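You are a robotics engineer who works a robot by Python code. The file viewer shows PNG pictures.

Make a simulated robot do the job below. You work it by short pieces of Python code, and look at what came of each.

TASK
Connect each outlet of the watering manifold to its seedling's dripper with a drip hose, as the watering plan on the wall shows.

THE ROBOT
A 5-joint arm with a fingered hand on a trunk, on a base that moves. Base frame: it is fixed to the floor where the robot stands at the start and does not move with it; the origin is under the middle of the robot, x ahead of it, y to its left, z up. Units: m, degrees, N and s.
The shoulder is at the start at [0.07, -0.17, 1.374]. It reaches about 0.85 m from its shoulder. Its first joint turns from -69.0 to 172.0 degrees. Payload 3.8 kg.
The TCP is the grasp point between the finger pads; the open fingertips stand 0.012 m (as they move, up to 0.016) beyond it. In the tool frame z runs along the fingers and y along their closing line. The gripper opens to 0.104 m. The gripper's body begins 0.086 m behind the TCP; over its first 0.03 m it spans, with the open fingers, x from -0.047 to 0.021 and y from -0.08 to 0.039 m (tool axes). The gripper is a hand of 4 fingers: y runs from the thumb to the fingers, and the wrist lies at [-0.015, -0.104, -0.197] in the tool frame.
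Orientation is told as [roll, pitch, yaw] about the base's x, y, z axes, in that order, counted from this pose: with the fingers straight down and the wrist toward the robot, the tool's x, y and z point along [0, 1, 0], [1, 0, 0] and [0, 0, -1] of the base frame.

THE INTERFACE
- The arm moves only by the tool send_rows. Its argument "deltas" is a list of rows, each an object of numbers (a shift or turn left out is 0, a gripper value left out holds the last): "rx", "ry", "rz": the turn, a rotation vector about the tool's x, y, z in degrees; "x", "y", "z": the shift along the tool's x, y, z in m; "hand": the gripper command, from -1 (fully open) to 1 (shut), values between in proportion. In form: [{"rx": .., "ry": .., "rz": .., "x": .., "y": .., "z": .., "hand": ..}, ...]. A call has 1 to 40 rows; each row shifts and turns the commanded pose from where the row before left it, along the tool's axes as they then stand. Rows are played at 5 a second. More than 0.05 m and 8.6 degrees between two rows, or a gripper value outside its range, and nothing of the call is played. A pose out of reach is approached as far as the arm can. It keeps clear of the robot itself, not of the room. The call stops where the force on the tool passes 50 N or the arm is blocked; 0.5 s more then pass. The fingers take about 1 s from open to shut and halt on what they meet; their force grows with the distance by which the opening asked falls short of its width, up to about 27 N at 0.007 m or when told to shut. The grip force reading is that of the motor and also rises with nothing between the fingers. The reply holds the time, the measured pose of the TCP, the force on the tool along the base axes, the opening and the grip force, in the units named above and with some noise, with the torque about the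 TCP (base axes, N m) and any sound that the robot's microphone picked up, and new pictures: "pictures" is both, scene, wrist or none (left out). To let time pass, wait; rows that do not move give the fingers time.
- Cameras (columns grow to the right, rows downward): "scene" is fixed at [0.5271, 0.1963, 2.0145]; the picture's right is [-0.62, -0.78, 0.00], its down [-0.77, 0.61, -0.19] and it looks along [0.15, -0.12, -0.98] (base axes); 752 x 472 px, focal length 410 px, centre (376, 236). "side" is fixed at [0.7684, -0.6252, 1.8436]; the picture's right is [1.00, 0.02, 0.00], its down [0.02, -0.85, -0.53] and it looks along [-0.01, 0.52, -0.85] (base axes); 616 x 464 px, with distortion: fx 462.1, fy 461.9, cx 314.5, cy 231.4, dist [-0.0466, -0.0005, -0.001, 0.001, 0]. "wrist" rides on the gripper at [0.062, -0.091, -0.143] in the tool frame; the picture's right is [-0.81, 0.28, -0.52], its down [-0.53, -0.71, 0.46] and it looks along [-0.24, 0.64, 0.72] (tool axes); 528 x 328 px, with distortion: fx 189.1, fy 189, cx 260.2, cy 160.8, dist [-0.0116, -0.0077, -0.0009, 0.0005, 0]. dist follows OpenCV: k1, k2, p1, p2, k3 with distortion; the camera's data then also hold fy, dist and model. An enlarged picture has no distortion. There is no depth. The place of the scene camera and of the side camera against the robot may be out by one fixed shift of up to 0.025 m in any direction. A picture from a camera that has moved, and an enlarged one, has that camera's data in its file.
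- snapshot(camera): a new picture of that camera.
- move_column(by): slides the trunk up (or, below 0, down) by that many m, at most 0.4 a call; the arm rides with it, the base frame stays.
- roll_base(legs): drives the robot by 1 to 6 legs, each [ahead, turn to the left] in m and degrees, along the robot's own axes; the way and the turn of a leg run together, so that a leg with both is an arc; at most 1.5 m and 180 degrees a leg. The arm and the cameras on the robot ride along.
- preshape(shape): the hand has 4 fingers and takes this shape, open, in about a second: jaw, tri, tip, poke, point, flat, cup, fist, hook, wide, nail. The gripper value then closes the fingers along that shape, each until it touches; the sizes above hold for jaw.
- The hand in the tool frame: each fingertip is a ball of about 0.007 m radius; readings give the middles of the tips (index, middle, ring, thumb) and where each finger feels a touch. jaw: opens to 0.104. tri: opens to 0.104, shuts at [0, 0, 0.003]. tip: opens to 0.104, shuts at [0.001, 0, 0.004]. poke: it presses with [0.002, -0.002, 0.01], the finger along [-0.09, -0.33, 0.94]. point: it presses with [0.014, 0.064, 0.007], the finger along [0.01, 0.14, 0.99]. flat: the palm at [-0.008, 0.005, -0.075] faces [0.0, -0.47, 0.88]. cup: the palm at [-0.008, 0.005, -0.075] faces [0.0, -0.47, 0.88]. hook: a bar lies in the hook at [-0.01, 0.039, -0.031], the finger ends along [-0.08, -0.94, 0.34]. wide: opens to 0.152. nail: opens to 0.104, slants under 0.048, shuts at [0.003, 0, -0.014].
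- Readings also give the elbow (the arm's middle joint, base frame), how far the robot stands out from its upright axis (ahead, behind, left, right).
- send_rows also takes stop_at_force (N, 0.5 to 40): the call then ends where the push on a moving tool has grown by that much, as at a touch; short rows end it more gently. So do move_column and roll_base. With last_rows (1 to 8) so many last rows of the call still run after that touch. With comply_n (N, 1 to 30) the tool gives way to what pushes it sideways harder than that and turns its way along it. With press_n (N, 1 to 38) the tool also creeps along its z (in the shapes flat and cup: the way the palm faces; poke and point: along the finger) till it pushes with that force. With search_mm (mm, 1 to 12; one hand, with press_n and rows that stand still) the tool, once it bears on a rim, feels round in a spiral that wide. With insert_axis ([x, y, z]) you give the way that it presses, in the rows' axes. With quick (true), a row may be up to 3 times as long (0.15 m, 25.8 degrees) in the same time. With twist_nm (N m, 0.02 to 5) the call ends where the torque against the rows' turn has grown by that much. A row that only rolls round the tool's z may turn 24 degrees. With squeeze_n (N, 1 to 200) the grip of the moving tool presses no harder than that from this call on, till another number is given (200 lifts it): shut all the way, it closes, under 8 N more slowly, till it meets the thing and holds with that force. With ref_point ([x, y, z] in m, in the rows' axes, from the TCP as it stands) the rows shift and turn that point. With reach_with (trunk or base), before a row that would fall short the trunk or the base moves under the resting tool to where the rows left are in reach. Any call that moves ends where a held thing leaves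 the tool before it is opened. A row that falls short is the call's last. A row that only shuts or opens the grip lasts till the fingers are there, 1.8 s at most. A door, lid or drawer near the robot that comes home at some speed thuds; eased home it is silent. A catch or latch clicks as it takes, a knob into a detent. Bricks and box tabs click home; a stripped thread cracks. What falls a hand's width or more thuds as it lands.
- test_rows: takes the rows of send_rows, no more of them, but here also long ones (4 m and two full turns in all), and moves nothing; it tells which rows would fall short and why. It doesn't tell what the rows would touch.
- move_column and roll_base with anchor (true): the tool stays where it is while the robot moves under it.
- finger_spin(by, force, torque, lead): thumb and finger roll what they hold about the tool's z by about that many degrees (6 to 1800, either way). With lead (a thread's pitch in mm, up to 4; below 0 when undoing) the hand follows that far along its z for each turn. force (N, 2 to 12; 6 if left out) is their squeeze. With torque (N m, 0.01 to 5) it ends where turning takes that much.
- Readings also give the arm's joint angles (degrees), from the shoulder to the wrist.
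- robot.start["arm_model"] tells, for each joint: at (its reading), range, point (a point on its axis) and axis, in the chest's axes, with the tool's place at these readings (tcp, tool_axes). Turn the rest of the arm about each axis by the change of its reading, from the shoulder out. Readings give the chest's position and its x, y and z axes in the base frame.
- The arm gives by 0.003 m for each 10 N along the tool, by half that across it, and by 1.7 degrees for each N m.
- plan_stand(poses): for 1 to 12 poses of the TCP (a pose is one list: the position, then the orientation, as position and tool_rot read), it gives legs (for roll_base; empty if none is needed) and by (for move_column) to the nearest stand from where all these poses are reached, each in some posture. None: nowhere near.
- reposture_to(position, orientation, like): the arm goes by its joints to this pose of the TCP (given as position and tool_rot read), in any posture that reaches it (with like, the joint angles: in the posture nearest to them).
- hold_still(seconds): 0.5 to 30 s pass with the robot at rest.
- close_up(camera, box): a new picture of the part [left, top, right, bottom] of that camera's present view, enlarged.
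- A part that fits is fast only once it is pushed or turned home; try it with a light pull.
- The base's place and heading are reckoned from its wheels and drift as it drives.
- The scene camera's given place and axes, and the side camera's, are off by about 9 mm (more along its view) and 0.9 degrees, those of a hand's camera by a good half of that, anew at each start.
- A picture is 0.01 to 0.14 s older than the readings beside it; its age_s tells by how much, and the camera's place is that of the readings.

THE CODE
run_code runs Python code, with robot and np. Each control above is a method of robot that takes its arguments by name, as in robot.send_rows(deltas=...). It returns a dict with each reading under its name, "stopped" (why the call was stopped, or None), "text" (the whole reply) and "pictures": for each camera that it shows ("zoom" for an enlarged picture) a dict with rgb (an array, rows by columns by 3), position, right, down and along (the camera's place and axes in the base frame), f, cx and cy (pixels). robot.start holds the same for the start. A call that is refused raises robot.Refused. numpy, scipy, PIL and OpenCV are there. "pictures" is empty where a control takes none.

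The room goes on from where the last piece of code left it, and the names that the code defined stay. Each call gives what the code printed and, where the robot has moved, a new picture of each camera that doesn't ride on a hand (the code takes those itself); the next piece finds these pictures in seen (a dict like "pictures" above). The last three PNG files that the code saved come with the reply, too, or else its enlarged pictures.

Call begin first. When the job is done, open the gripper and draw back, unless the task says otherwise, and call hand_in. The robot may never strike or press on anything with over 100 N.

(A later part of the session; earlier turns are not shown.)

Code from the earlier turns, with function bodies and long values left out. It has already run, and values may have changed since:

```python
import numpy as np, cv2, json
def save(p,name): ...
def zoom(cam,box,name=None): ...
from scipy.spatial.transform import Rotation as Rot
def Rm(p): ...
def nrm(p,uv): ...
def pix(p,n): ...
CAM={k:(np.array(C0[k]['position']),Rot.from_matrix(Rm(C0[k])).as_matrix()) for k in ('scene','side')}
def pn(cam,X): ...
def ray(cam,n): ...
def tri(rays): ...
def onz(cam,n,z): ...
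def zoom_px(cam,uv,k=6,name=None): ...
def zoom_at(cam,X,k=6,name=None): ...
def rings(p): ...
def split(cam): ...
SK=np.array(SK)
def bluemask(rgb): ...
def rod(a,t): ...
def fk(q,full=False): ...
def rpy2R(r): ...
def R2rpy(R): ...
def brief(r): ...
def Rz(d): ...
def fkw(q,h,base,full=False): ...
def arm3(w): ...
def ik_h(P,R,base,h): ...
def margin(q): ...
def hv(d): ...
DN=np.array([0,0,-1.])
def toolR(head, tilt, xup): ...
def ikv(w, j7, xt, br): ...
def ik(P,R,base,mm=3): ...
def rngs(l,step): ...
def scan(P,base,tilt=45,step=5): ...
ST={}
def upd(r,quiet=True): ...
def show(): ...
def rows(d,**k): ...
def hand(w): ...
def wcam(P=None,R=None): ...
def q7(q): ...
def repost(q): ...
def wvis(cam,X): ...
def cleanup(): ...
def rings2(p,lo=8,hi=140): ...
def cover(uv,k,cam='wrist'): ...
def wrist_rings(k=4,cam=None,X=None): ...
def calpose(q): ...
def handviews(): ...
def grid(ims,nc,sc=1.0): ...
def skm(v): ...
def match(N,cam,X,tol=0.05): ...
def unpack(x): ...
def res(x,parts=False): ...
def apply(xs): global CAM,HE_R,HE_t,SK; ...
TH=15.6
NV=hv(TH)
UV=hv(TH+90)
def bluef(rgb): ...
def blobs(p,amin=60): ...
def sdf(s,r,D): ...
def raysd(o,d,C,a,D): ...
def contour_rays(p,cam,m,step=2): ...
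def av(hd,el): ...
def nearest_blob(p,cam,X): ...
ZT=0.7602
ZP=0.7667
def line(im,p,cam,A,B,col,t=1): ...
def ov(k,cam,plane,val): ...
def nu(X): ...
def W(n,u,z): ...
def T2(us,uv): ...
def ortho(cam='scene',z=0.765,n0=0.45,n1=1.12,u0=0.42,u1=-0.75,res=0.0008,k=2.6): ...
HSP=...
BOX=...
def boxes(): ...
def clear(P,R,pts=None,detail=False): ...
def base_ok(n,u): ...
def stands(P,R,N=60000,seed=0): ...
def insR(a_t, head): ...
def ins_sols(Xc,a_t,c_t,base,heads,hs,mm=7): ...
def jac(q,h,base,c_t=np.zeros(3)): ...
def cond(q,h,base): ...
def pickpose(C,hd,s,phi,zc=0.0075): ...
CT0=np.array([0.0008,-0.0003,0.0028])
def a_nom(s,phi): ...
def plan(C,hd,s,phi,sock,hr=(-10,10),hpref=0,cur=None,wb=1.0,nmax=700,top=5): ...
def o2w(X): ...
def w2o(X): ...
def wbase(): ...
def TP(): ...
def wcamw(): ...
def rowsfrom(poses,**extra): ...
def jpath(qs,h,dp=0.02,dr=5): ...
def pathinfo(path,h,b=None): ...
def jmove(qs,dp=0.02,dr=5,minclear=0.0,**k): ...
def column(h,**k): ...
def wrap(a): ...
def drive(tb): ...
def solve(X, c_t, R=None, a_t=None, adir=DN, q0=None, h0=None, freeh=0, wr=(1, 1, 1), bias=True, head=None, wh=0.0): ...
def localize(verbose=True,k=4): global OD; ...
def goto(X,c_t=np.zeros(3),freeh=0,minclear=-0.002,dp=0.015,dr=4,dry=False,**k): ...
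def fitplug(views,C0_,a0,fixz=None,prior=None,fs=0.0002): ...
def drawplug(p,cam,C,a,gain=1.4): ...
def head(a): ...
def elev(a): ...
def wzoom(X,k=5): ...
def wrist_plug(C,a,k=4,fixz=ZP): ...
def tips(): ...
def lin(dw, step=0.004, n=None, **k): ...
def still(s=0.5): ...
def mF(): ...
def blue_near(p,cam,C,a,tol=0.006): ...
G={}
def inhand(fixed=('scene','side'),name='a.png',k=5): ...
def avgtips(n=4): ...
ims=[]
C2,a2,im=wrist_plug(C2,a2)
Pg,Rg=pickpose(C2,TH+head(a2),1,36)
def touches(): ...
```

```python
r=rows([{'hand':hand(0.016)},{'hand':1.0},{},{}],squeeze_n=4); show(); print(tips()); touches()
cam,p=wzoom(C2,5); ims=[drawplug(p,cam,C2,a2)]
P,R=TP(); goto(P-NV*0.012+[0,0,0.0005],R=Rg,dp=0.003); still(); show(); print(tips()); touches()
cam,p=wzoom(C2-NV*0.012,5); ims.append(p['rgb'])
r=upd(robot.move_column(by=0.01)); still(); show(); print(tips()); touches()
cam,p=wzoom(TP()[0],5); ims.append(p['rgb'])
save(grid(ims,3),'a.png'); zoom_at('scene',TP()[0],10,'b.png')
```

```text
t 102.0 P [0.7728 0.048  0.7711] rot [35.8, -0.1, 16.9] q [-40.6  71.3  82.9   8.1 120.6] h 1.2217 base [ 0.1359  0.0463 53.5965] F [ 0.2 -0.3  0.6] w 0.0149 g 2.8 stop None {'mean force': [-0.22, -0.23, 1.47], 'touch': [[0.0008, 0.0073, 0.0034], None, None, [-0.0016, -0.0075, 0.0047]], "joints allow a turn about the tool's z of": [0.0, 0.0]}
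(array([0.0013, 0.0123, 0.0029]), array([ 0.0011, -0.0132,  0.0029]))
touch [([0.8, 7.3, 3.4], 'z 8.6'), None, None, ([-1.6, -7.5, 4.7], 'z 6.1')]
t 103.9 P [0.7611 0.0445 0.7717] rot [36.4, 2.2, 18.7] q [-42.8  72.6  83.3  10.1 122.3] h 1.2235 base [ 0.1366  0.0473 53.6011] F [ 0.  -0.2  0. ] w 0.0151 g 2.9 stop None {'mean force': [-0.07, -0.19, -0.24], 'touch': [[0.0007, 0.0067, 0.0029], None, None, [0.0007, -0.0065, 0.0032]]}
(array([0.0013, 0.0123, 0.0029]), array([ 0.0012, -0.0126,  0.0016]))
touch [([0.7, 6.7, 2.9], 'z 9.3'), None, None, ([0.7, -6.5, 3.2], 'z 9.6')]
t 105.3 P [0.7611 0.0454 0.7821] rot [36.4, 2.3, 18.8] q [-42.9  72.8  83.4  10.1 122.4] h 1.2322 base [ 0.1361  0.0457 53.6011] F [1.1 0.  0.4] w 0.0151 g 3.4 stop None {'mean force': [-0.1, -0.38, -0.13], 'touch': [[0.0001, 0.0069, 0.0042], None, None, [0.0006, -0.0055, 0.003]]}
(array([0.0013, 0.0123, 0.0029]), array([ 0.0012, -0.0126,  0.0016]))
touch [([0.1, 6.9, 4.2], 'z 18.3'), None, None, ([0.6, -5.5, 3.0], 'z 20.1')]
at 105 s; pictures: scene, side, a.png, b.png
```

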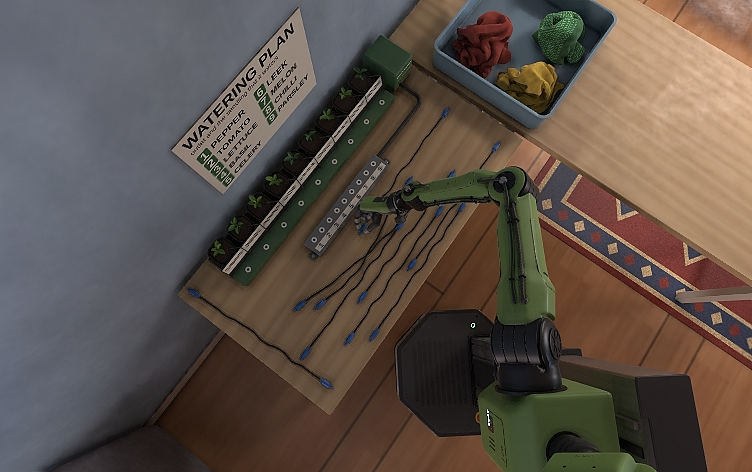

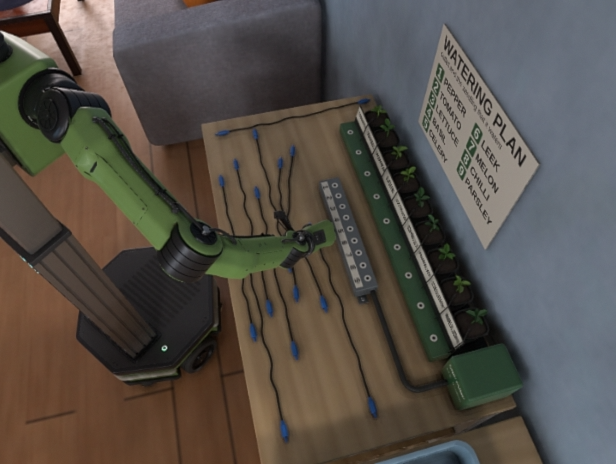

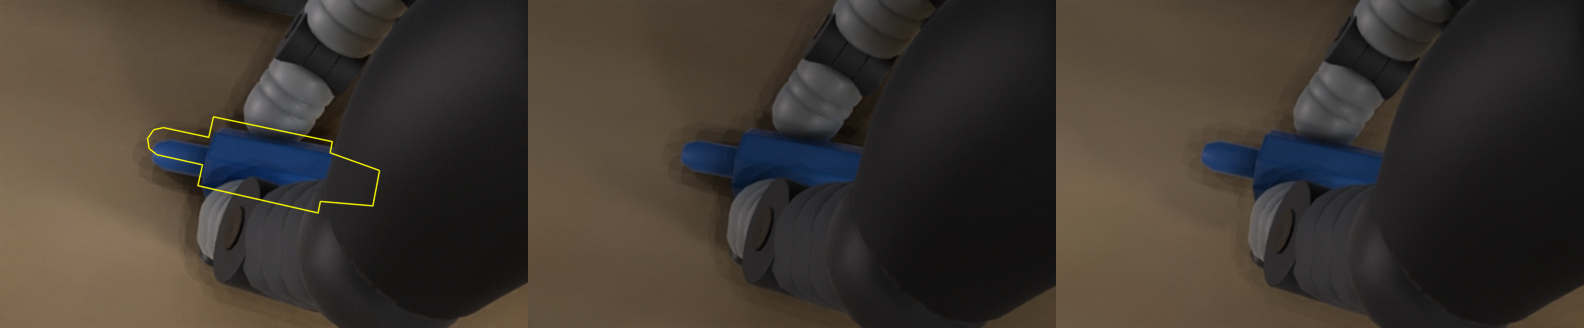

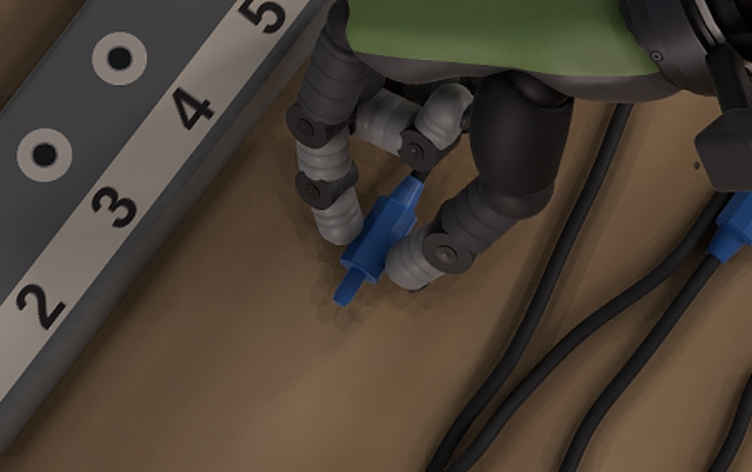

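```python
G['c']=np.array([-0.001,0,0.006]); G['a']=a_nom(1,36)
inhand(name='a.png')
r=upd(robot.move_column(by=0.03)); still(1); show(); inhand(name='b.png')
r=upd(robot.move_column(by=0.04)); still(2); show(); inhand(name='c.png'); touches()
```

```text
in hand c [-3.2  0.   3.8] a [ 0.842 -0.04   0.539] theta 57.4 good 0.64 bad 0.00 | world el 3.9 head 96.0
   all 2 views: c [-3.1 -0.3  3.2] a [ 0.832 -0.031  0.554] good 0.70 bad 0.00
t 107.4 P [0.7611 0.0451 0.812 ] rot [36.4, 2.3, 18.8] q [-42.9  72.8  83.3  10.2 122.4] h 1.2635 base [ 0.1366  0.047  53.6011] F [-0.9  0.  -0.3] w 0.0153 g 2.5 stop None {'mean force': [-0.12, 0.2, 0.04], 'touch': [[0.0004, 0.0052, 0.0029], None, None, [0.0002, -0.0072, 0.0033]]}
in hand c [-3.1 -0.   4.1] a [ 0.868 -0.073  0.491] theta 60.5 good 0.66 bad 0.00 | world el 7.1 head 97.8
   all 2 views: c [-3.1 -0.4  3.4] a [ 0.852 -0.053  0.521] good 0.64 bad 0.00
t 110.5 P [0.7617 0.0453 0.8515] rot [36.4, 2.3, 18.8] q [-42.9  72.8  83.4  10.2 122.4] h 1.3036 base [ 0.136   0.0477 53.6011] F [-0.1  0.  -0.7] w 0.0001 g 3.7 stop None {'mean force': [0.02, -0.09, -0.08], 'heard': 'thud'}
plug not seen in hand
at 111 s; pictures: scene, side, a.png, b.png, c.png
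```

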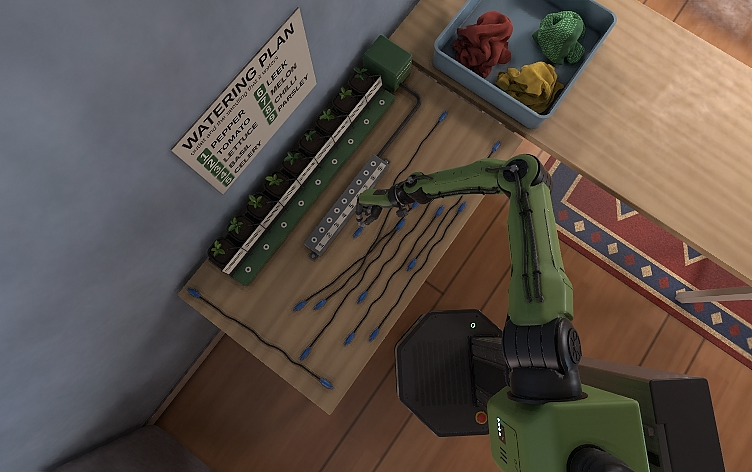

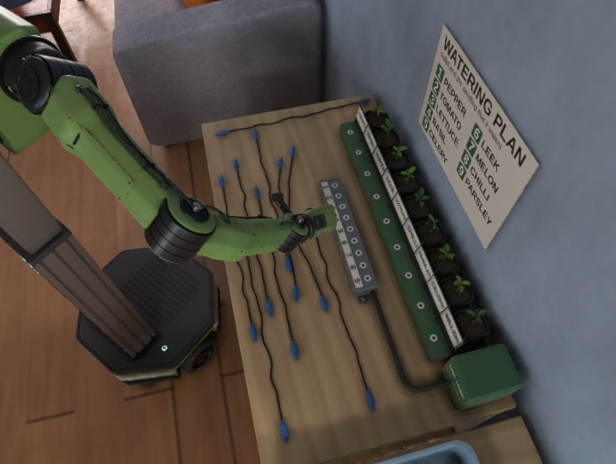

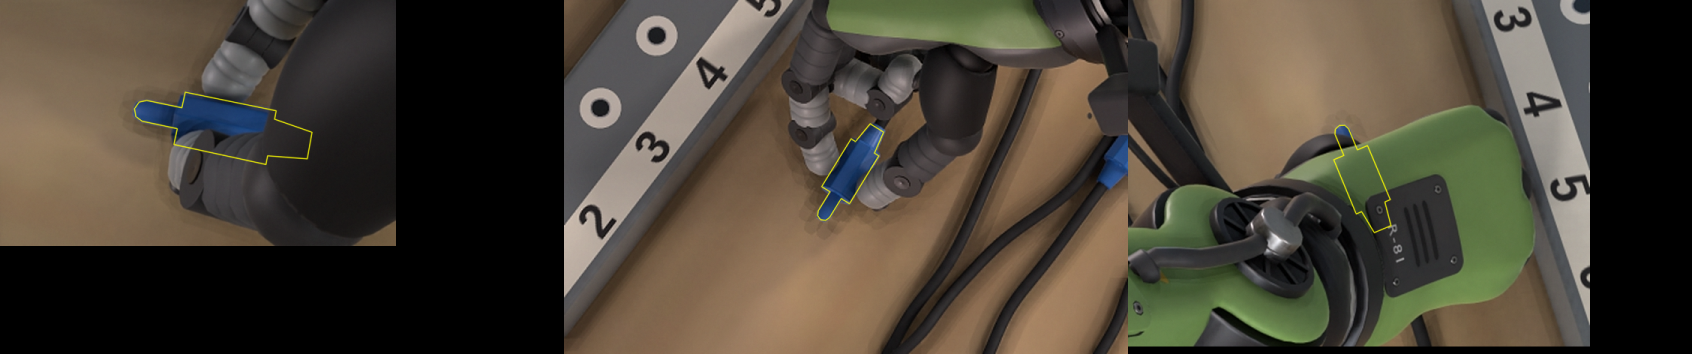

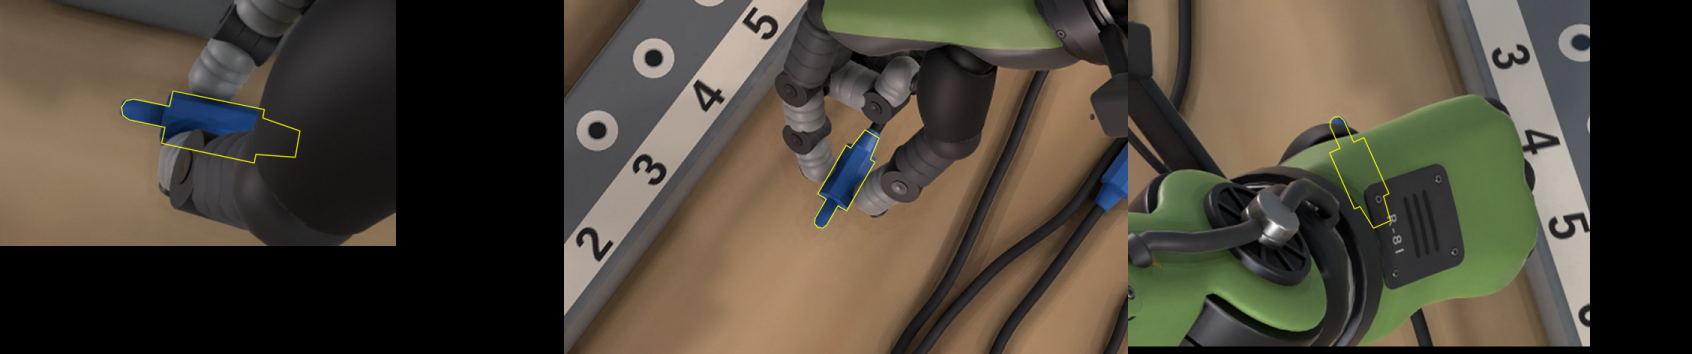

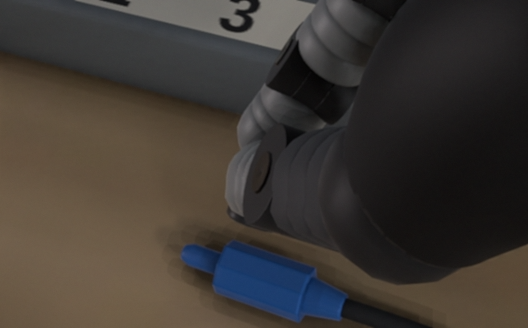

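```python
MISHAP=['hose B left plug slipped at lift (0 cm), then fell ~8 cm to the table (thud)']
def fixed_plug(X,a=None,fixz=ZP,cams=('scene','side'),k=10,ims=None):
    V=[]
    for c in cams:
        p=zoom_at(c,X,k); bs=[b for b in blobs(p,300)]
        if not bs: continue
        uv=pix(p,pn(c,X))[0]; b=min(bs,key=lambda b:np.linalg.norm(b['c']-uv))
        if np.linalg.norm(b['c']-uv)<0.03*p['f']/1.25: V.append((c,p,b['m'],b))
    if not V: print('no plug near',nu(X)); return None
    c,p,m,b=max(V,key=lambda v:v[3]['a']/v[1]['f']**2*np.linalg.norm(CAM[v[0]][0]-X)**2)
    yy,xx=np.nonzero(m); pts=np.array([onz(c,n,X[2]) for n in nrm(p,np.c_[xx,yy][::7])]); C=pts.mean(0); a0=np.linalg.svd(pts-C,full_matrices=False)[2][0]
    V=[v for v in V if np.linalg.norm(onz(v[0],nrm(v[1],v[3]['c'])[0],X[2])-C)<0.02]
    cands=[a0*np.sign(a0@a)] if a is not None else [a0,-a0]
    best=max((fitplug([v[:3] for v in V],C,aa,fixz=fixz) for aa in cands),key=lambda r:r[2]-r[3])
    print('plug',nu(best[0]),'head %.1f el %.1f good %.2f bad %.2f'%(head(best[1]),elev(best[1]),best[2],best[3]),[v[0] for v in V])
    if ims is not None: ims+=[drawplug(v[1],v[0],best[0],best[1]) for v in V]
    return best[0],best[1]
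rows([{'hand':hand(0.024)},{},{}])
ims=[]
for X in (W(.75,-.15,ZP),W(.76,.15,ZP),W(.712,.11,ZP),W(.66,.248,ZP),W(.622,.02,ZP),W(.58,.138,ZP),W(.528,.087,ZP),W(.755,-.62,ZP)):
    p=zoom_at('scene',X,20); ims.append(np.clip(p['rgb'][60:410,200:550]*2.0,0,255).astype(np.uint8))
save(grid(ims,4),'a.png')
C2,a2=fixed_plug(W(.75,-.15,ZP),UV,cams=('scene',))
for phi in (0,10,-10):
    Pg,Rg=pickpose(C2,TH+head(a2),1,phi); print(phi,[(round(h,3),q.round()) for h,q in ik(Pg,Rg,wbase())])
```

```text
plug [ 0.7522 -0.1377  0.7667] head 88.5 el -0.1 good 0.97 bad 0.00 ['scene']
0 []
10 [(np.float64(1.204), array([-58.,  98., 103., -30., 137.]))]
-10 [(np.float64(1.368), array([ -7.,  34.,  75., -47.,  48.]))]
at 112 s; pictures: scene, side, a.png
```

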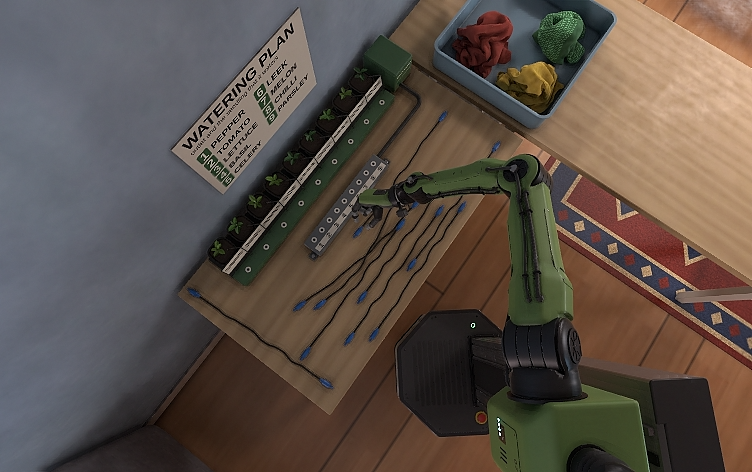

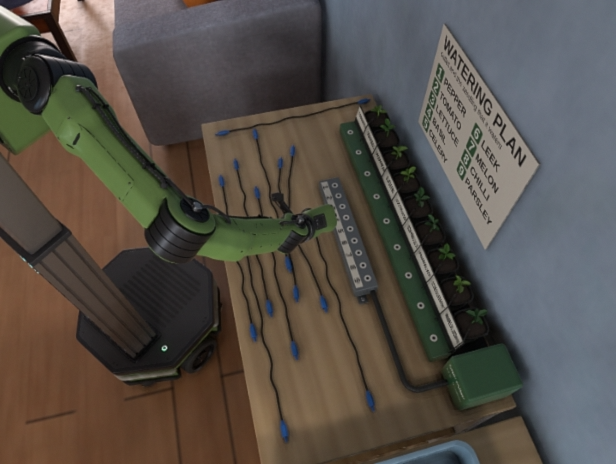

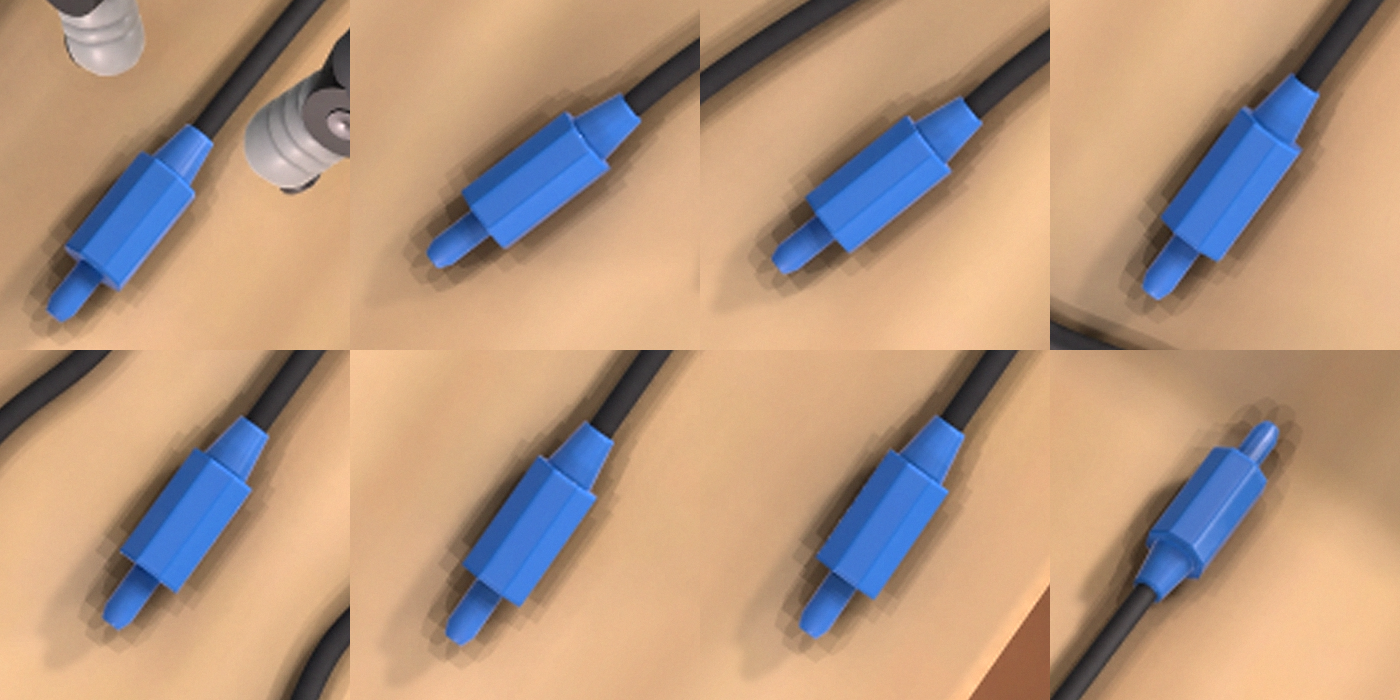

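```python
def pickpose(C,hd,s,phi,zc=0.0075,roll=0):
    R=toolR(hd,phi,s); ax=np.cross(R[:,1],DN); R=Rot.from_rotvec(ax/np.linalg.norm(ax)*np.radians(roll)).as_matrix()@R
    X=np.array([C[0],C[1],C[2]+(zc-0.0065)]); return X-R@CT0,R
Pg,Rg=pickpose(C2,TH+head(a2),1,36,roll=6); print(Rg[:,1], goto(Pg,R=Rg,freeh=0.1,dry=True)[:2])
goto(Pg-Rg[:,2]*0.04-a2*0.02+[0,0,0.012],R=Rg,freeh=0.1); still()
C3,a3,im=wrist_plug(C2,a2)
Pg,Rg=pickpose(C3,TH+head(a3),1,36,roll=6)
rows([{'hand':hand(0.021)},{},{}])
goto(Pg+[0,0,0.012],R=Rg,freeh=0.1); still(); goto(Pg+[0,0,0.012],R=Rg); still(); print(nu(TP()[0]-Pg)*1000, TP()[1][:,1]); show()
for f in (2.5,3):
    r=upd(robot.move_column(by=-0.016,stop_at_force=f)); still(); print(nu(TP()[0]-Pg)*1000,mF(),ST['r']['tool_rot'],tips()); touches()
zoom_at('scene',C2,14,'b.png')
```

```text
[ 0.9644  0.2429 -0.1045] (array([-45.0065,  77.3775,  88.1897,   2.718 , 132.0709]), np.float64(1.2110049731707189))
wrist plug [ 0.752  -0.1381  0.7667] head 88.2 el -0.1 good 0.97 bad 0.00 moved [-0.2007 -0.3853  0.0218]
[ 0.3299 -0.9911 12.6288] [ 0.9647  0.2384 -0.1115]
t 119.6 P [0.7653 0.0579 0.7821] rot [35.8, 6.4, 13.2] q [-45.4  78.1  88.    2.9 133. ] h 1.2207 base [ 0.1355  0.0462 53.6011] F [-0.8 -0.2  0.3] w 0.0193 g 0.0 stop None {'mean force': [0.05, -0.05, -0.16]}
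t 121.0 P [0.7655 0.058  0.7753] rot [35.8, 6.3, 13.2] q [-45.3  78.   88.    2.8 132.8] h 1.2123 base [ 0.1358  0.0458 53.6011] F [ 0.2  0.9 -0.1] w 0.0191 g 0.0 stop the force on the tool changed by as much as was asked; the commanded pose is now the measured one {'touch': [[-0.005, 0.018, 0.0121], None, None, None]}
[ 0.0852 -1.1329  5.8288] [0.19 0.35 0.56] [35.9, 6.3, 13.2] (array([0.0001, 0.0173, 0.0047]), array([ 0.0001, -0.0181,  0.0023]))
t 122.4 P [0.7658 0.0576 0.7752] rot [35.7, 6.2, 13.2] q [-45.3  78.1  87.8   3.  132.9] h 1.2123 base [ 0.1356  0.0474 53.6011] F [ 0.2 -0.8  0.7] w 0.0191 g 0.1 stop the force on the tool changed by as much as was asked; the commanded pose is now the measured one {'touch': [[-0.0047, 0.0183, 0.0109], None, None, None]}
[ 0.7358 -1.4097  5.7288] [ 0.24 -0.19  2.18] [35.9, 6.2, 13.2] (array([-0.0001,  0.0186,  0.0043]), array([ 0.0001, -0.0181,  0.0023]))
touch [([-4.9, 19.2, 10.7], 'z 1.5'), None, None, None]
at 123 s; pictures: scene, side, b.png
```

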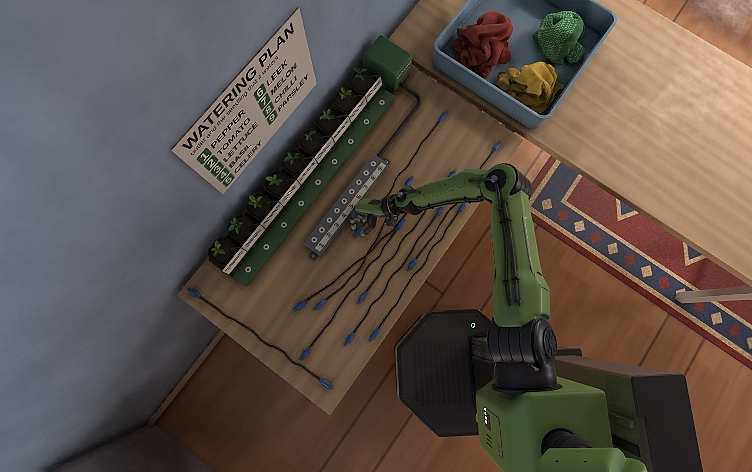

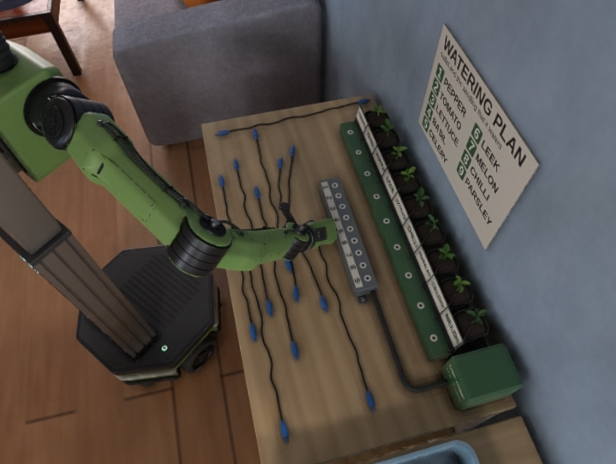

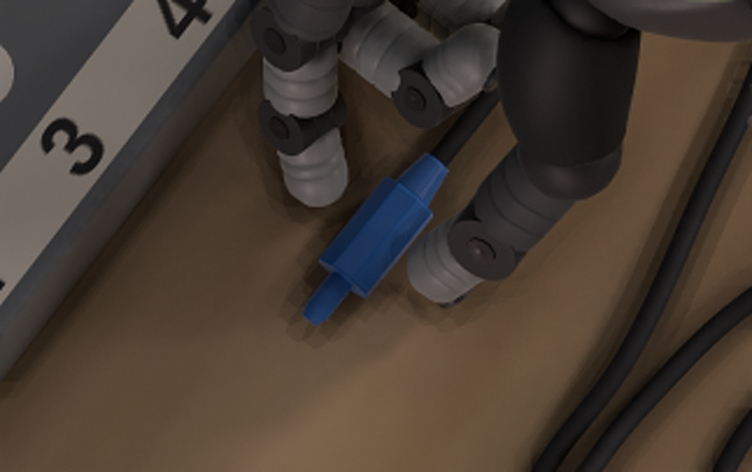

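```python
column(ST['h']+0.06)
def plan0(C,hd,s,theta,sock,hr=(-10,10),hpref=0,cur=None,wb=1.0,nmax=1200,top=5,phi=0):
    P,R=pickpose(C,hd,s,phi,zc=0.009); S=stands(P,R); cur=cur or wbase()
    if len(S)==0: print('no stand'); return []
    S=S[np.random.default_rng(1).permutation(len(S))[:nmax]]; res=[]; a_t=a_nom(s,90-theta); heads=np.linspace(hr[0],hr[1],max(3,int((hr[1]-hr[0])/5)+1))
    for c in S:
        base=tuple(c[:3]); h=c[3]; q=c[4:]
        pts=fkw(q,h,base,True)[2]
        if pts[2,2]<0.95: continue
        cp=cond(q,h,base)
        hs=h+np.linspace(-0.2,0.12,9); hs=hs[(hs>0.95)&(hs<1.43)]
        for hd2,h2,q2 in ins_sols(SK[sock]+[0,0,0.012],a_t,CT0,base,heads,hs):
            ci=cond(q2,h2,base); 
            cost=abs(h2-h)*3+np.abs(q2-q)[:4].sum()/150+abs(hd2-hpref)/25+0.12/ci+0.08/cp+4/min(margin(q),30)+4/min(margin(q2),30)+wb*(np.hypot(c[0]-cur[0],c[1]-cur[1])*1.5+abs(c[2]-cur[2])/150)
            res.append(dict(cost=cost,base=base,h=h,q=q,h2=h2,q2=q2,hd2=hd2,cp=cp,ci=ci))
    res.sort(key=lambda r:r['cost']); out=[]
    for r in res[:300]:
        P1,R1,p1,_=fkw(r['q'],r['h'],r['base'],True); P2,R2,p2,_=fkw(r['q2'],r['h2'],r['base'],True)
        r['c1']=clear(P1,R1,p1); r['c2']=clear(P2,R2,p2)
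        if r['c1']>0.001 and r['c2']>0.000: out.append(r)
        if len(out)>=top: break
    for r in out: print(f"cost {r['cost']:.2f} base n,u {nu([*r['base'][:2],0])[:2].round(3)} hd {r['base'][2]-TH:.0f} h {r['h']:.2f} q {r['q'].round()} | H {r['hd2']:.0f} h {r['h2']:.2f} q {r['q2'].round()} cond {r['cp']:.2f} {r['ci']:.2f} clear {r['c1']:.3f} {r['c2']:.3f}")
    if not out: print('none',len(S),len(res),clear(P,R,None,True))
    return out
pl=plan0(C3,TH+head(a3),1,50,8,hr=(-45,25))
plan0(W(.762,-.62,ZP),TH-90,-1,40,15,hr=(-20,50),hpref=15);
plan0(W(.528,.087,ZP),TH+90,1,50,1,hr=(-45,10));
plan0(W(.587,-.345,ZP),TH-90,-1,40,10,hr=(-20,50),hpref=15);
Pg,Rg=pickpose(C3,TH+head(a3),1,0); b=wbase()
for dh in range(-60,21,10): print(dh,[(round(h,3),q.round(),round(cond(q,h,(b[0],b[1],b[2]+dh)),2)) for h,q in ik(Pg,Rg,(b[0],b[1],b[2]+dh))])
```

```text
cost 2.54 base n,u [ 0.144 -0.12 ] hd 52 h 1.38 q [-12.  34.  77. -46.  67.] | H -2 h 1.34 q [-25.  53.  40.  41.  -6.] cond 0.21 0.31 clear 0.008 0.012
cost 2.54 base n,u [ 0.135 -0.117] hd 49 h 1.38 q [ -7.  32.  74. -45.  61.] | H 1 h 1.30 q [-29.  59.  49.  38.  -2.] cond 0.26 0.31 clear 0.008 0.012
cost 2.55 base n,u [ 0.115 -0.181] hd 52 h 1.36 q [ -3.  32.  75. -52.  62.] | H -1 h 1.32 q [-26.  57.  52.  29.  -2.] cond 0.27 0.28 clear 0.008 0.012
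cost 2.58 base n,u [ 0.122 -0.174] hd 48 h 1.33 q [ -1.  30.  81. -58.  57.] | H -1 h 1.29 q [-29.  61.  61.  24.  -0.] cond 0.30 0.24 clear 0.008 0.012
cost 2.59 base n,u [ 0.116 -0.205] hd 53 h 1.33 q [ -1.  32.  80. -58.  61.] | H -4 h 1.33 q [-24.  54.  54.  23.  -4.] cond 0.28 0.26 clear 0.008 0.012
cost 3.36 base n,u [ 0.139 -0.091] hd 40 h 1.17 q [-54.  77.  31.  35. 110.] | H 16 h 1.25 q [  7.  50.  56. -48. 128.] cond 0.13 0.24 clear 0.017 0.014
cost 3.53 base n,u [ 0.139 -0.091] hd 40 h 1.17 q [-54.  77.  31.  35. 110.] | H 8 h 1.21 q [  9.  52.  63. -62. 132.] cond 0.13 0.29 clear 0.017 0.017
cost 3.53 base n,u [ 0.129 -0.159] hd 47 h 1.24 q [-52.  69.  37.  24. 106.] | H 13 h 1.24 q [  4.  52.  61. -59. 137.] cond 0.08 0.23 clear 0.017 0.015
cost 3.57 base n,u [ 0.116 -0.149] hd 45 h 1.21 q [-54.  73.  37.  27. 110.] | H 10 h 1.21 q [ 10.  52.  60. -62. 133.] cond 0.09 0.29 clear 0.017 0.016
cost 3.61 base n,u [ 0.116 -0.149] hd 45 h 1.21 q [-54.  73.  37.  27. 110.] | H 19 h 1.25 q [  8.  50.  54. -47. 129.] cond 0.09 0.23 clear 0.017 0.013
cost 3.54 base n,u [0.025 0.094] hd 47 h 1.25 q [-26.  39. 121. -75.  70.] | H 1 h 1.13 q [-31.  84.  58.  30.  22.] cond 0.19 0.18 clear 0.017 0.013
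cost 3.57 base n,u [0.038 0.108] hd 58 h 1.24 q [-53.  66. 126. -71. 113.] | H -0 h 1.24 q [-26.  66.  34.  43.   9.] cond 0.10 0.28 clear 0.017 0.012
cost 3.61 base n,u [ 0.051 -0.004] hd 61 h 1.20 q [-26.  42. 131. -93.  83.] | H -1 h 1.28 q [-24.  61.  50.  24.   5.] cond 0.13 0.21 clear 0.017 0.012
cost 3.68 base n,u [0.036 0.114] hd 57 h 1.24 q [-54.  68. 126. -70. 115.] | H -2 h 1.24 q [-26.  66.  34.  42.  10.] cond 0.10 0.27 clear 0.017 0.013
cost 3.70 base n,u [0.034 0.104] hd 46 h 1.24 q [-28.  40. 123. -75.  72.] | H 6 h 1.12 q [-31.  84.  56.  38.  19.] cond 0.17 0.22 clear 0.017 0.013
cost 3.96 base n,u [0.14  0.112] hd 40 h 1.41 q [-35.  44.  33.  23.  73.] | H 48 h 1.29 q [ 18.  34.  55. -33.  97.] cond 0.17 0.28 clear 0.017 0.003
cost 3.98 base n,u [0.108 0.118] hd 44 h 1.39 q [-35.  46.  28.  27.  78.] | H 43 h 1.27 q [ 20.  39.  51. -35. 103.] cond 0.15 0.25 clear 0.017 0.005
cost 3.98 base n,u [0.108 0.118] hd 44 h 1.39 q [-35.  46.  28.  27.  78.] | H 40 h 1.23 q [ 18.  41.  61. -46. 107.] cond 0.15 0.30 clear 0.017 0.006
cost 4.00 base n,u [0.108 0.118] hd 44 h 1.39 q [-35.  46.  28.  27.  78.] | H 36 h 1.19 q [ 18.  43.  69. -57. 110.] cond 0.15 0.33 clear 0.017 0.008
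cost 4.01 base n,u [0.11 0.31] hd 24 h 1.14 q [-53.  80.  27.  48.  99.] | H 26 h 1.14 q [ 34.  36.  61. -55.  92.] cond 0.20 0.31 clear 0.017 0.011
-60 []
-50 []
-40 []
-30 [(np.float64(1.414), array([ 24.,   6.,  39., -27.,  10.]), np.float64(0.21))]
-20 []
-10 []
0 []
10 []
20 [(np.float64(1.319), array([-52.,  63.,  86., -32., 113.]), np.float64(0.17)), (np.float64(1.431), array([-25.,  41.,  55., -18.,  82.]), np.float64(0.06)), (np.float64(1.484), array([-5., 34., 20.,  1., 68.]), np.float64(0.07))]
at 124 s; pictures: scene, side
```

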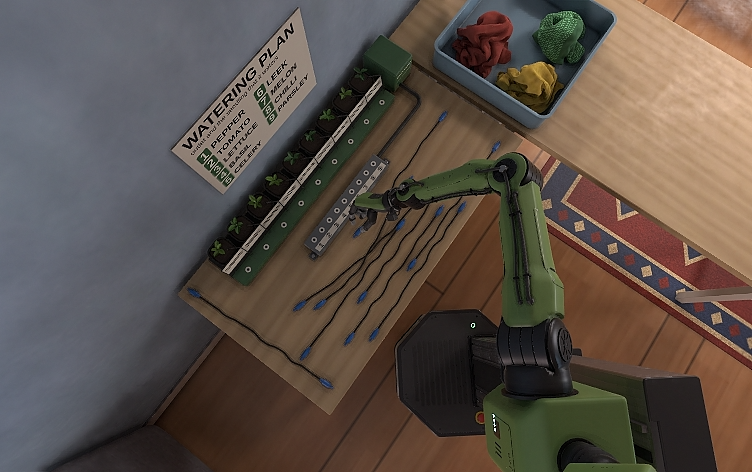

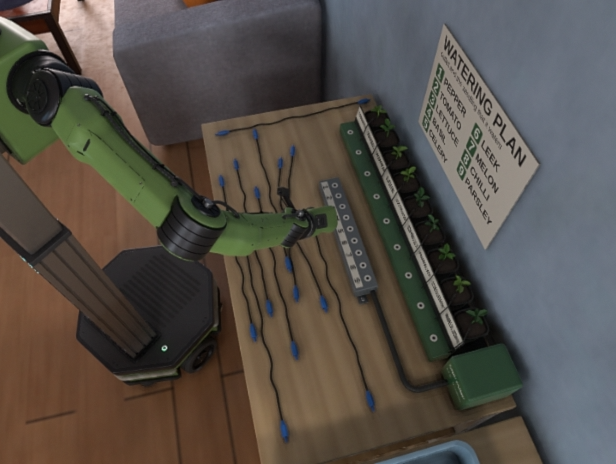

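```python
QT=np.array([0,10,120,-60,0.])
def travel(q7=None):
    P,R=TP()
    if P[2]<0.99: column(min(1.46,max(ST['h']+0.99-P[2],1.38)))
    elif ST['h']<1.38: column(1.38)
    q=QT.copy(); q[4]=ST['q'][4] if q7 is None else q7
    path=jpath([ST['q'],q],ST['h']); c,zm=pathinfo(path,ST['h'])
    if zm<0.95 and ST['h']<1.47: column(min(1.48,ST['h']+0.96-zm))
    return jmove([q],dp=0.03,dr=7,minclear=0.06)
def over(Pt,Rt,q0,h0,zmin=0.93):
    # reach pose Pt,Rt from above: arm first at a raised trunk, then trunk down
    q,h,P,R=solve(Pt,np.zeros(3),R=Rt,q0=q0,h0=h0,freeh=0.1,bias=False)
    hh=min(1.48,max(ST['h'],h+0.12)); 
    for via in ([q],[np.r_[ST['q'][:3],q[3:]],q],[np.r_[q[:3],ST['q'][3:]],q]):
        c,zm=pathinfo(jpath([ST['q']]+via,hh),hh)
        if zm>min(zmin,P[2]+hh-h-0.005) and c>0.03: break
    else: print('low path',c,zm); assert c>0.02
    column(hh); r=jmove(via,dp=0.03,dr=7,minclear=0.02)
    return q,h
PL=pl[2]
travel(); drive(PL['base']); show()
Pg,Rg=pickpose(C3,TH+head(a3),1,0)
q,h=over(Pg+[0,0,0.05]-a3*0.02,Rg,PL['q'],PL['h']+0.05); still(); localize(); column(h); still(); localize(); show()
C4,a4,im=wrist_plug(C3,a3); save(im,'a.png'); save(robot.snapshot(camera='wrist')['pictures']['wrist'],'b.png'); cleanup()
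```

```text
legs [[0.0, 43.535], [-0.193, 0.0], [0.0, -29.809]]
t 135.9 P [0.5742 0.2902 1.1304] rot [80.8, 41.3, -4.4] q [  0.2   9.9 120.2 -60.4 132.9] h 1.4295 base [ 0.1563 -0.1466 66.1469] F [ 0.5 -0.4  0.1] w 0.0192 g 0.1 stop None {}
loc 7 of 7 shift [0.0019 0.0014 0.3626] rms 0.22 pose fix [ 0.0008  0.0006 -0.2227] [ 0.0255 -0.0338 -0.0007] OD [-0.0006 -0.0004  1.0458]
loc 5 of 5 shift [-0.0002  0.0003 -0.0445] rms 0.34 pose fix [-0.0001  0.0001 -0.2675] [ 0.0412 -0.0251  0.0001] OD [-0.0007  0.0001  1.0013]
t 143.4 P [0.7702 0.0407 0.8197] rot [0.0, 0.0, 13.2] q [ -1.7  31.4  70.1 -47.5  59.8] h 1.421 base [ 0.1558 -0.1464 66.1777] F [-0.7 -0.5 -0.2] w 0.0192 g 0.0 stop None {'mean force': [-0.45, -0.04, -0.16]}
wrist plug [ 0.7524 -0.1374  0.7668] head 88.2 el -0.1 good 0.96 bad 0.00 moved [0.4294 0.6989 0.0534]
at 143 s; pictures: scene, side, a.png, b.png
```

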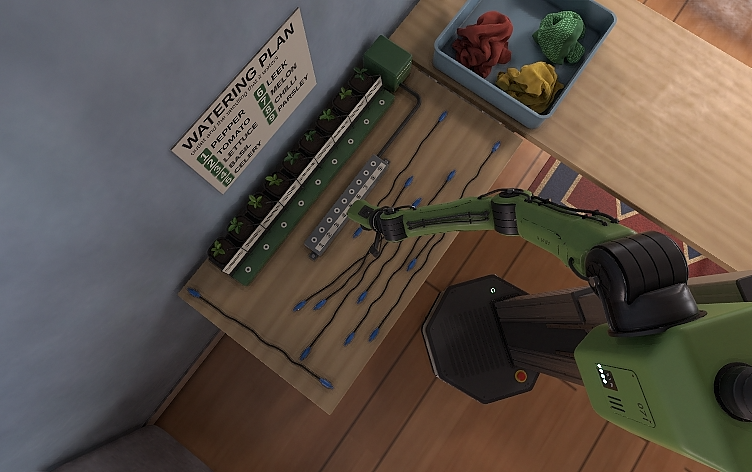

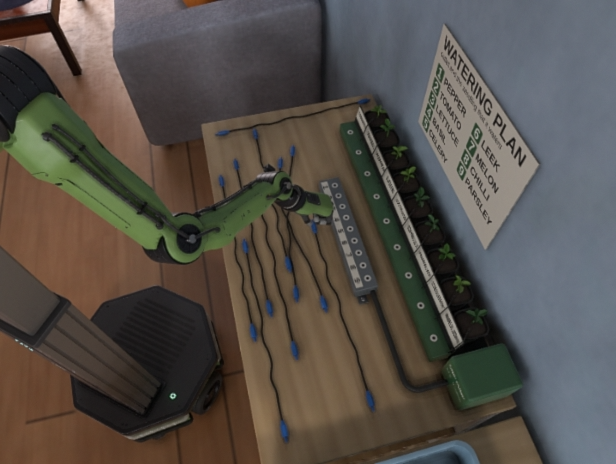

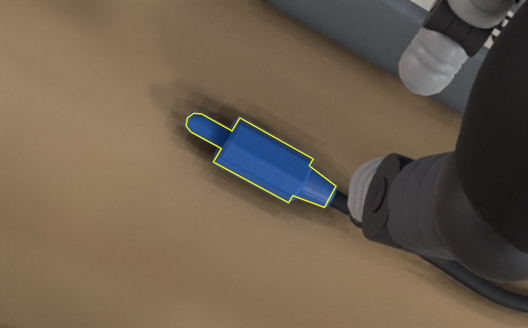

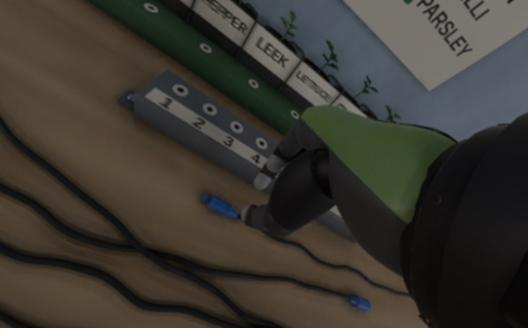

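```python
def delta():
    i,t=tips(); a=G['a']; d=np.array([-a[2],0,a[0]]); d*=np.sign(d[2]); 
    return 'delta idx %.1f th %.1f along %.1f'%((G['c']-i)@d*1000,(G['c']-t)@d*1000,((i+t)/2-G['c'])@a*1000)
def wfit(k=5,ims=None,verbose=True):
    P,R=TP(); C=P+R@G['c']; a=R@G['a']; cam,p=wzoom(C+a*0.004,k); m=blue_near(p,cam,C,a)
    if m.sum()<200:
        print('plug not seen in hand'); 
        if ims is not None: ims.append(p['rgb'])
        return None
    def prior(C,a): ct=R.T@(C-P); at=R.T@a; return [ct[1]/0.0004,at[1]/0.04]
    C1,a1,g,bad=fitplug([(cam,p,m)],C,a,prior=prior); G['c'],G['a']=R.T@(C1-P),R.T@a1; G['good']=g; G['bad']=bad
    if verbose: print('hand c %s ay %.3f theta %.1f good %.2f bad %.2f | el %.1f head %.0f | w %.1f g %.1f'%((G['c']*1000).round(1),G['a'][1],np.degrees(np.arctan2(G['a'][0],G['a'][2])),g,bad,elev(a1),head(a1),ST['w']*1000,ST['r']['gripper_force']),delta())
    if ims is not None: ims.append(drawplug(p,cam,C1,a1))
    return C1,a1
Pg,Rg=pickpose(C4-a4*0.001,TH+head(a4),1,0)
rows([{'hand':hand(0.023)},{},{}])
goto(Pg+[0,0,0.012],R=Rg,freeh=0.1); still(); goto(Pg+[0,0,0.012],R=Rg); still(); print(nu(TP()[0]-Pg)*1000, ST['r']['tool_rot'])
r=upd(robot.move_column(by=-0.016,stop_at_force=3)); still(); print(nu(TP()[0]-Pg)*1000,mF(),tips()); touches()
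r=upd(robot.move_column(by=-0.001)); still(); print(nu(TP()[0]-Pg)*1000,mF(),tips()); touches()
r=rows([{'hand':hand(0.016)},{'hand':1.0},{},{}],squeeze_n=5); show(); touches()
P,R=TP(); G['c']=R.T@(C4-P); G['a']=R.T@a4; ims=[]; wfit(ims=ims)
upd(robot.move_column(by=0.006)); still(); wfit(ims=ims)
for sq in (8,12):
    rows([{'hand':1.0},{},{}],squeeze_n=sq); still(1); wfit(ims=ims); touches()
save(grid(ims,2),'a.png')
```

```text
[ 1.805   0.0494 12.9278] [-0.1, 0.2, 12.8]
t 149.3 P [0.7659 0.0547 0.7716] rot [-0.2, 0.0, 12.8] q [ -1.3  31.6  74.9 -52.8  60.1] h 1.3543 base [ 0.1561 -0.1461 66.1777] F [ 0.1 -0.1 -0.2] w 0.0222 g 0.1 stop the force on the tool changed by as much as was asked; the commanded pose is now the measured one {'touch': [[0.0032, 0.0196, 0.0127], None, None, None]}
[ 1.4098 -0.6744  1.0278] [-0.16  0.22  0.83] (array([-0.0001,  0.0186,  0.0043]), array([-0.0001, -0.0187,  0.0029]))
touch [([3.8, 19.9, 12.6], 'z -1.2'), None, None, None]
[ 1.6286 -0.6281  0.9278] [ 0.36 -0.53  2.9 ] (array([-0.0001,  0.0186,  0.0043]), array([-0.0001, -0.0187,  0.0029]))
touch [([3.2, 19.6, 12.5], 'z -1.2'), None, None, ([4.6, -22.8, 11.2], 'z 0.1')]
t 152.1 P [0.7654 0.0547 0.773 ] rot [-0.1, 0.1, 12.8] q [ -1.3  31.5  74.6 -52.6  60. ] h 1.3539 base [ 0.1565 -0.1456 66.1777] F [0.6 0.7 0.1] w 0.0186 g 4.9 stop None {'mean force': [-0.13, -0.18, 1.11], 'touch': [[0.0007, 0.0082, 0.0035], None, None, [0.0006, -0.0069, 0.0027]], "joints allow a turn about the tool's z of": [0.0, 0.0]}
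touch [([0.7, 8.2, 3.5], 'z 9.3'), None, None, ([0.6, -6.9, 2.7], 'z 10.1')]
hand c [ 2.2 -0.2  4.6] ay 0.021 theta 90.7 good 0.77 bad 0.00 | el 0.6 head 87 | w 18.6 g 4.9 delta idx 1.0 th 1.9 along -0.7
hand c [ 2.3 -0.2  4.9] ay 0.007 theta 90.2 good 0.76 bad 0.00 | el 0.0 head 88 | w 16.9 g 4.6 delta idx 1.3 th 3.1 along -2.2
hand c [ 2.3 -0.1  5. ] ay 0.016 theta 91.0 good 0.77 bad 0.00 | el 0.8 head 87 | w 14.6 g 8.2 delta idx 1.6 th 2.3 along -1.6
touch [([0.9, 8.0, 3.9], 'z 13.3'), None, None, ([0.8, -7.6, 1.9], 'z 15.3')]
hand c [ 2.1 -0.1  5.1] ay 0.010 theta 90.3 good 0.76 bad 0.00 | el 0.1 head 88 | w 13.0 g 12.2 delta idx 1.7 th 2.8 along -1.9
touch [([1.7, 6.4, 2.6], 'z 14.6'), None, None, ([0.4, -7.0, 1.9], 'z 15.3')]
at 157 s; pictures: scene, side, a.png
```

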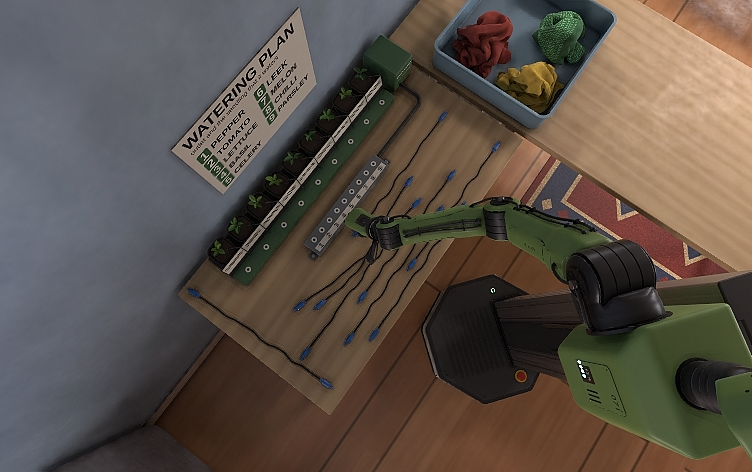

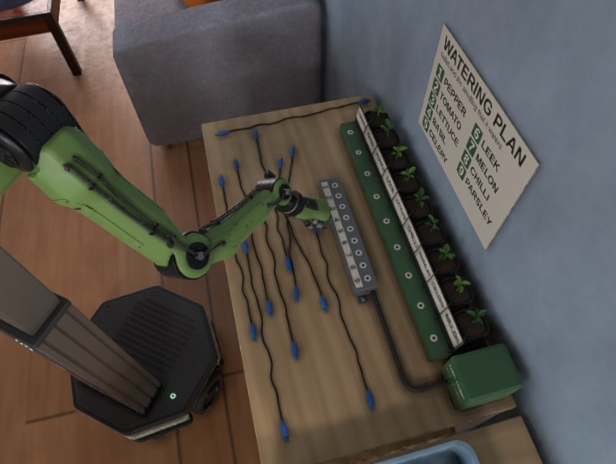

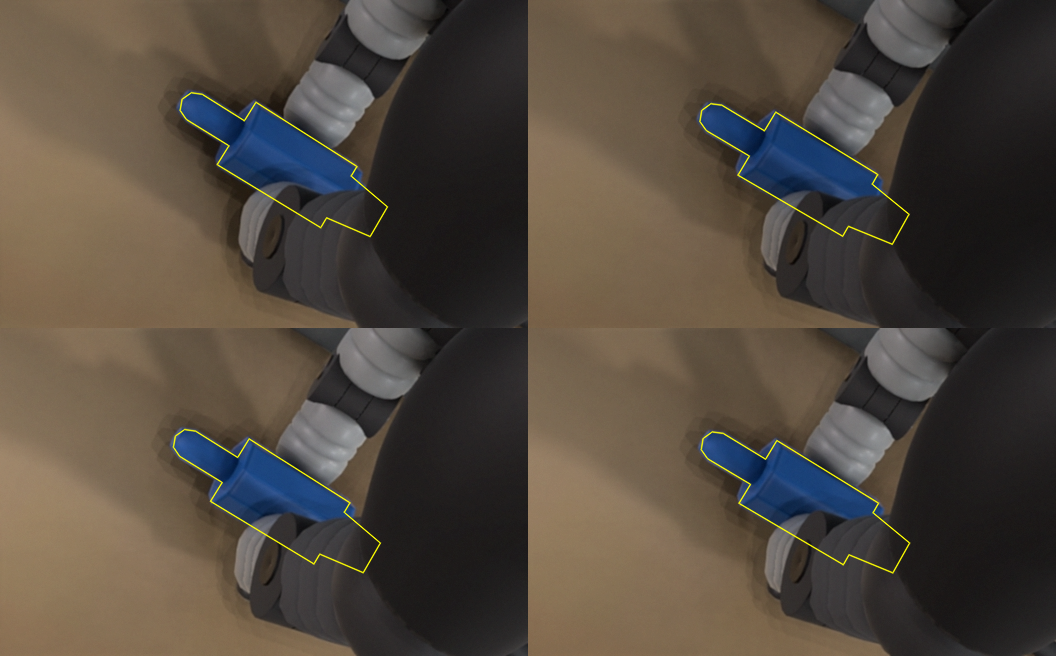

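```python
ims=[]
still(8); wfit(ims=ims); touches()
rows([{'hand':1.0},{},{}],squeeze_n=18); still(1); wfit(ims=ims); touches(); print(tips())
still(8); wfit(ims=ims); touches()
upd(robot.move_column(by=0.025)); still(3); wfit(ims=ims); touches(); show()
save(grid(ims,2),'a.png'); zoom_at('side',TP()[0]-UV*0.05,4,'b.png')
```

```text
hand c [ 3.4 -0.1  5.2] ay 0.027 theta 92.8 good 0.76 bad 0.00 | el 2.6 head 87 | w 13.5 g 12.0 delta idx 2.1 th 3.5 along -1.0
touch [([2.0, 6.9, 2.3], 'z 14.9'), None, None, ([2.0, -7.5, 3.4], 'z 13.8')]
hand c [ 3.6 -0.1  5.4] ay 0.007 theta 92.1 good 0.75 bad 0.00 | el 1.9 head 88 | w 12.5 g 17.9 delta idx 2.4 th 3.7 along -2.0
touch [([1.5, 7.4, 3.1], 'z 14.1'), None, None, ([1.6, -6.7, 3.2], 'z 14.0')]
(array([0.0009, 0.0109, 0.0031]), array([ 0.0021, -0.0123,  0.0018]))
hand c [ 3.6 -0.1  5.4] ay 0.012 theta 92.1 good 0.75 bad 0.00 | el 1.9 head 87 | w 12.5 g 17.9 delta idx 2.4 th 3.6 along -1.9
touch [([1.5, 6.9, 2.3], 'z 14.9'), None, None, ([2.1, -6.7, 2.2], 'z 15.0')]
hand c [ 4.  -0.   5.3] ay 0.025 theta 94.1 good 0.75 bad 0.00 | el 4.0 head 87 | w 12.5 g 17.9 delta idx 2.4 th 3.0 along -2.0
touch [([1.7, 7.2, 3.5], 'z 39.0'), None, None, ([2.0, -7.2, 2.7], 'z 39.8')]
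t 178.8 P [0.7659 0.0546 0.8027] rot [-0.1, -0.1, 12.7] q [ -1.3  31.5  74.5 -52.5  60. ] h 1.3849 base [ 0.1564 -0.1472 66.1777] F [0.2 0.7 1. ] w 0.0125 g 17.9 stop None {'mean force': [0.03, -0.15, -0.12], 'touch': [[0.0017, 0.0072, 0.0035], None, None, [0.002, -0.0072, 0.0027]]}
at 179 s; pictures: scene, side, a.png, b.png
```

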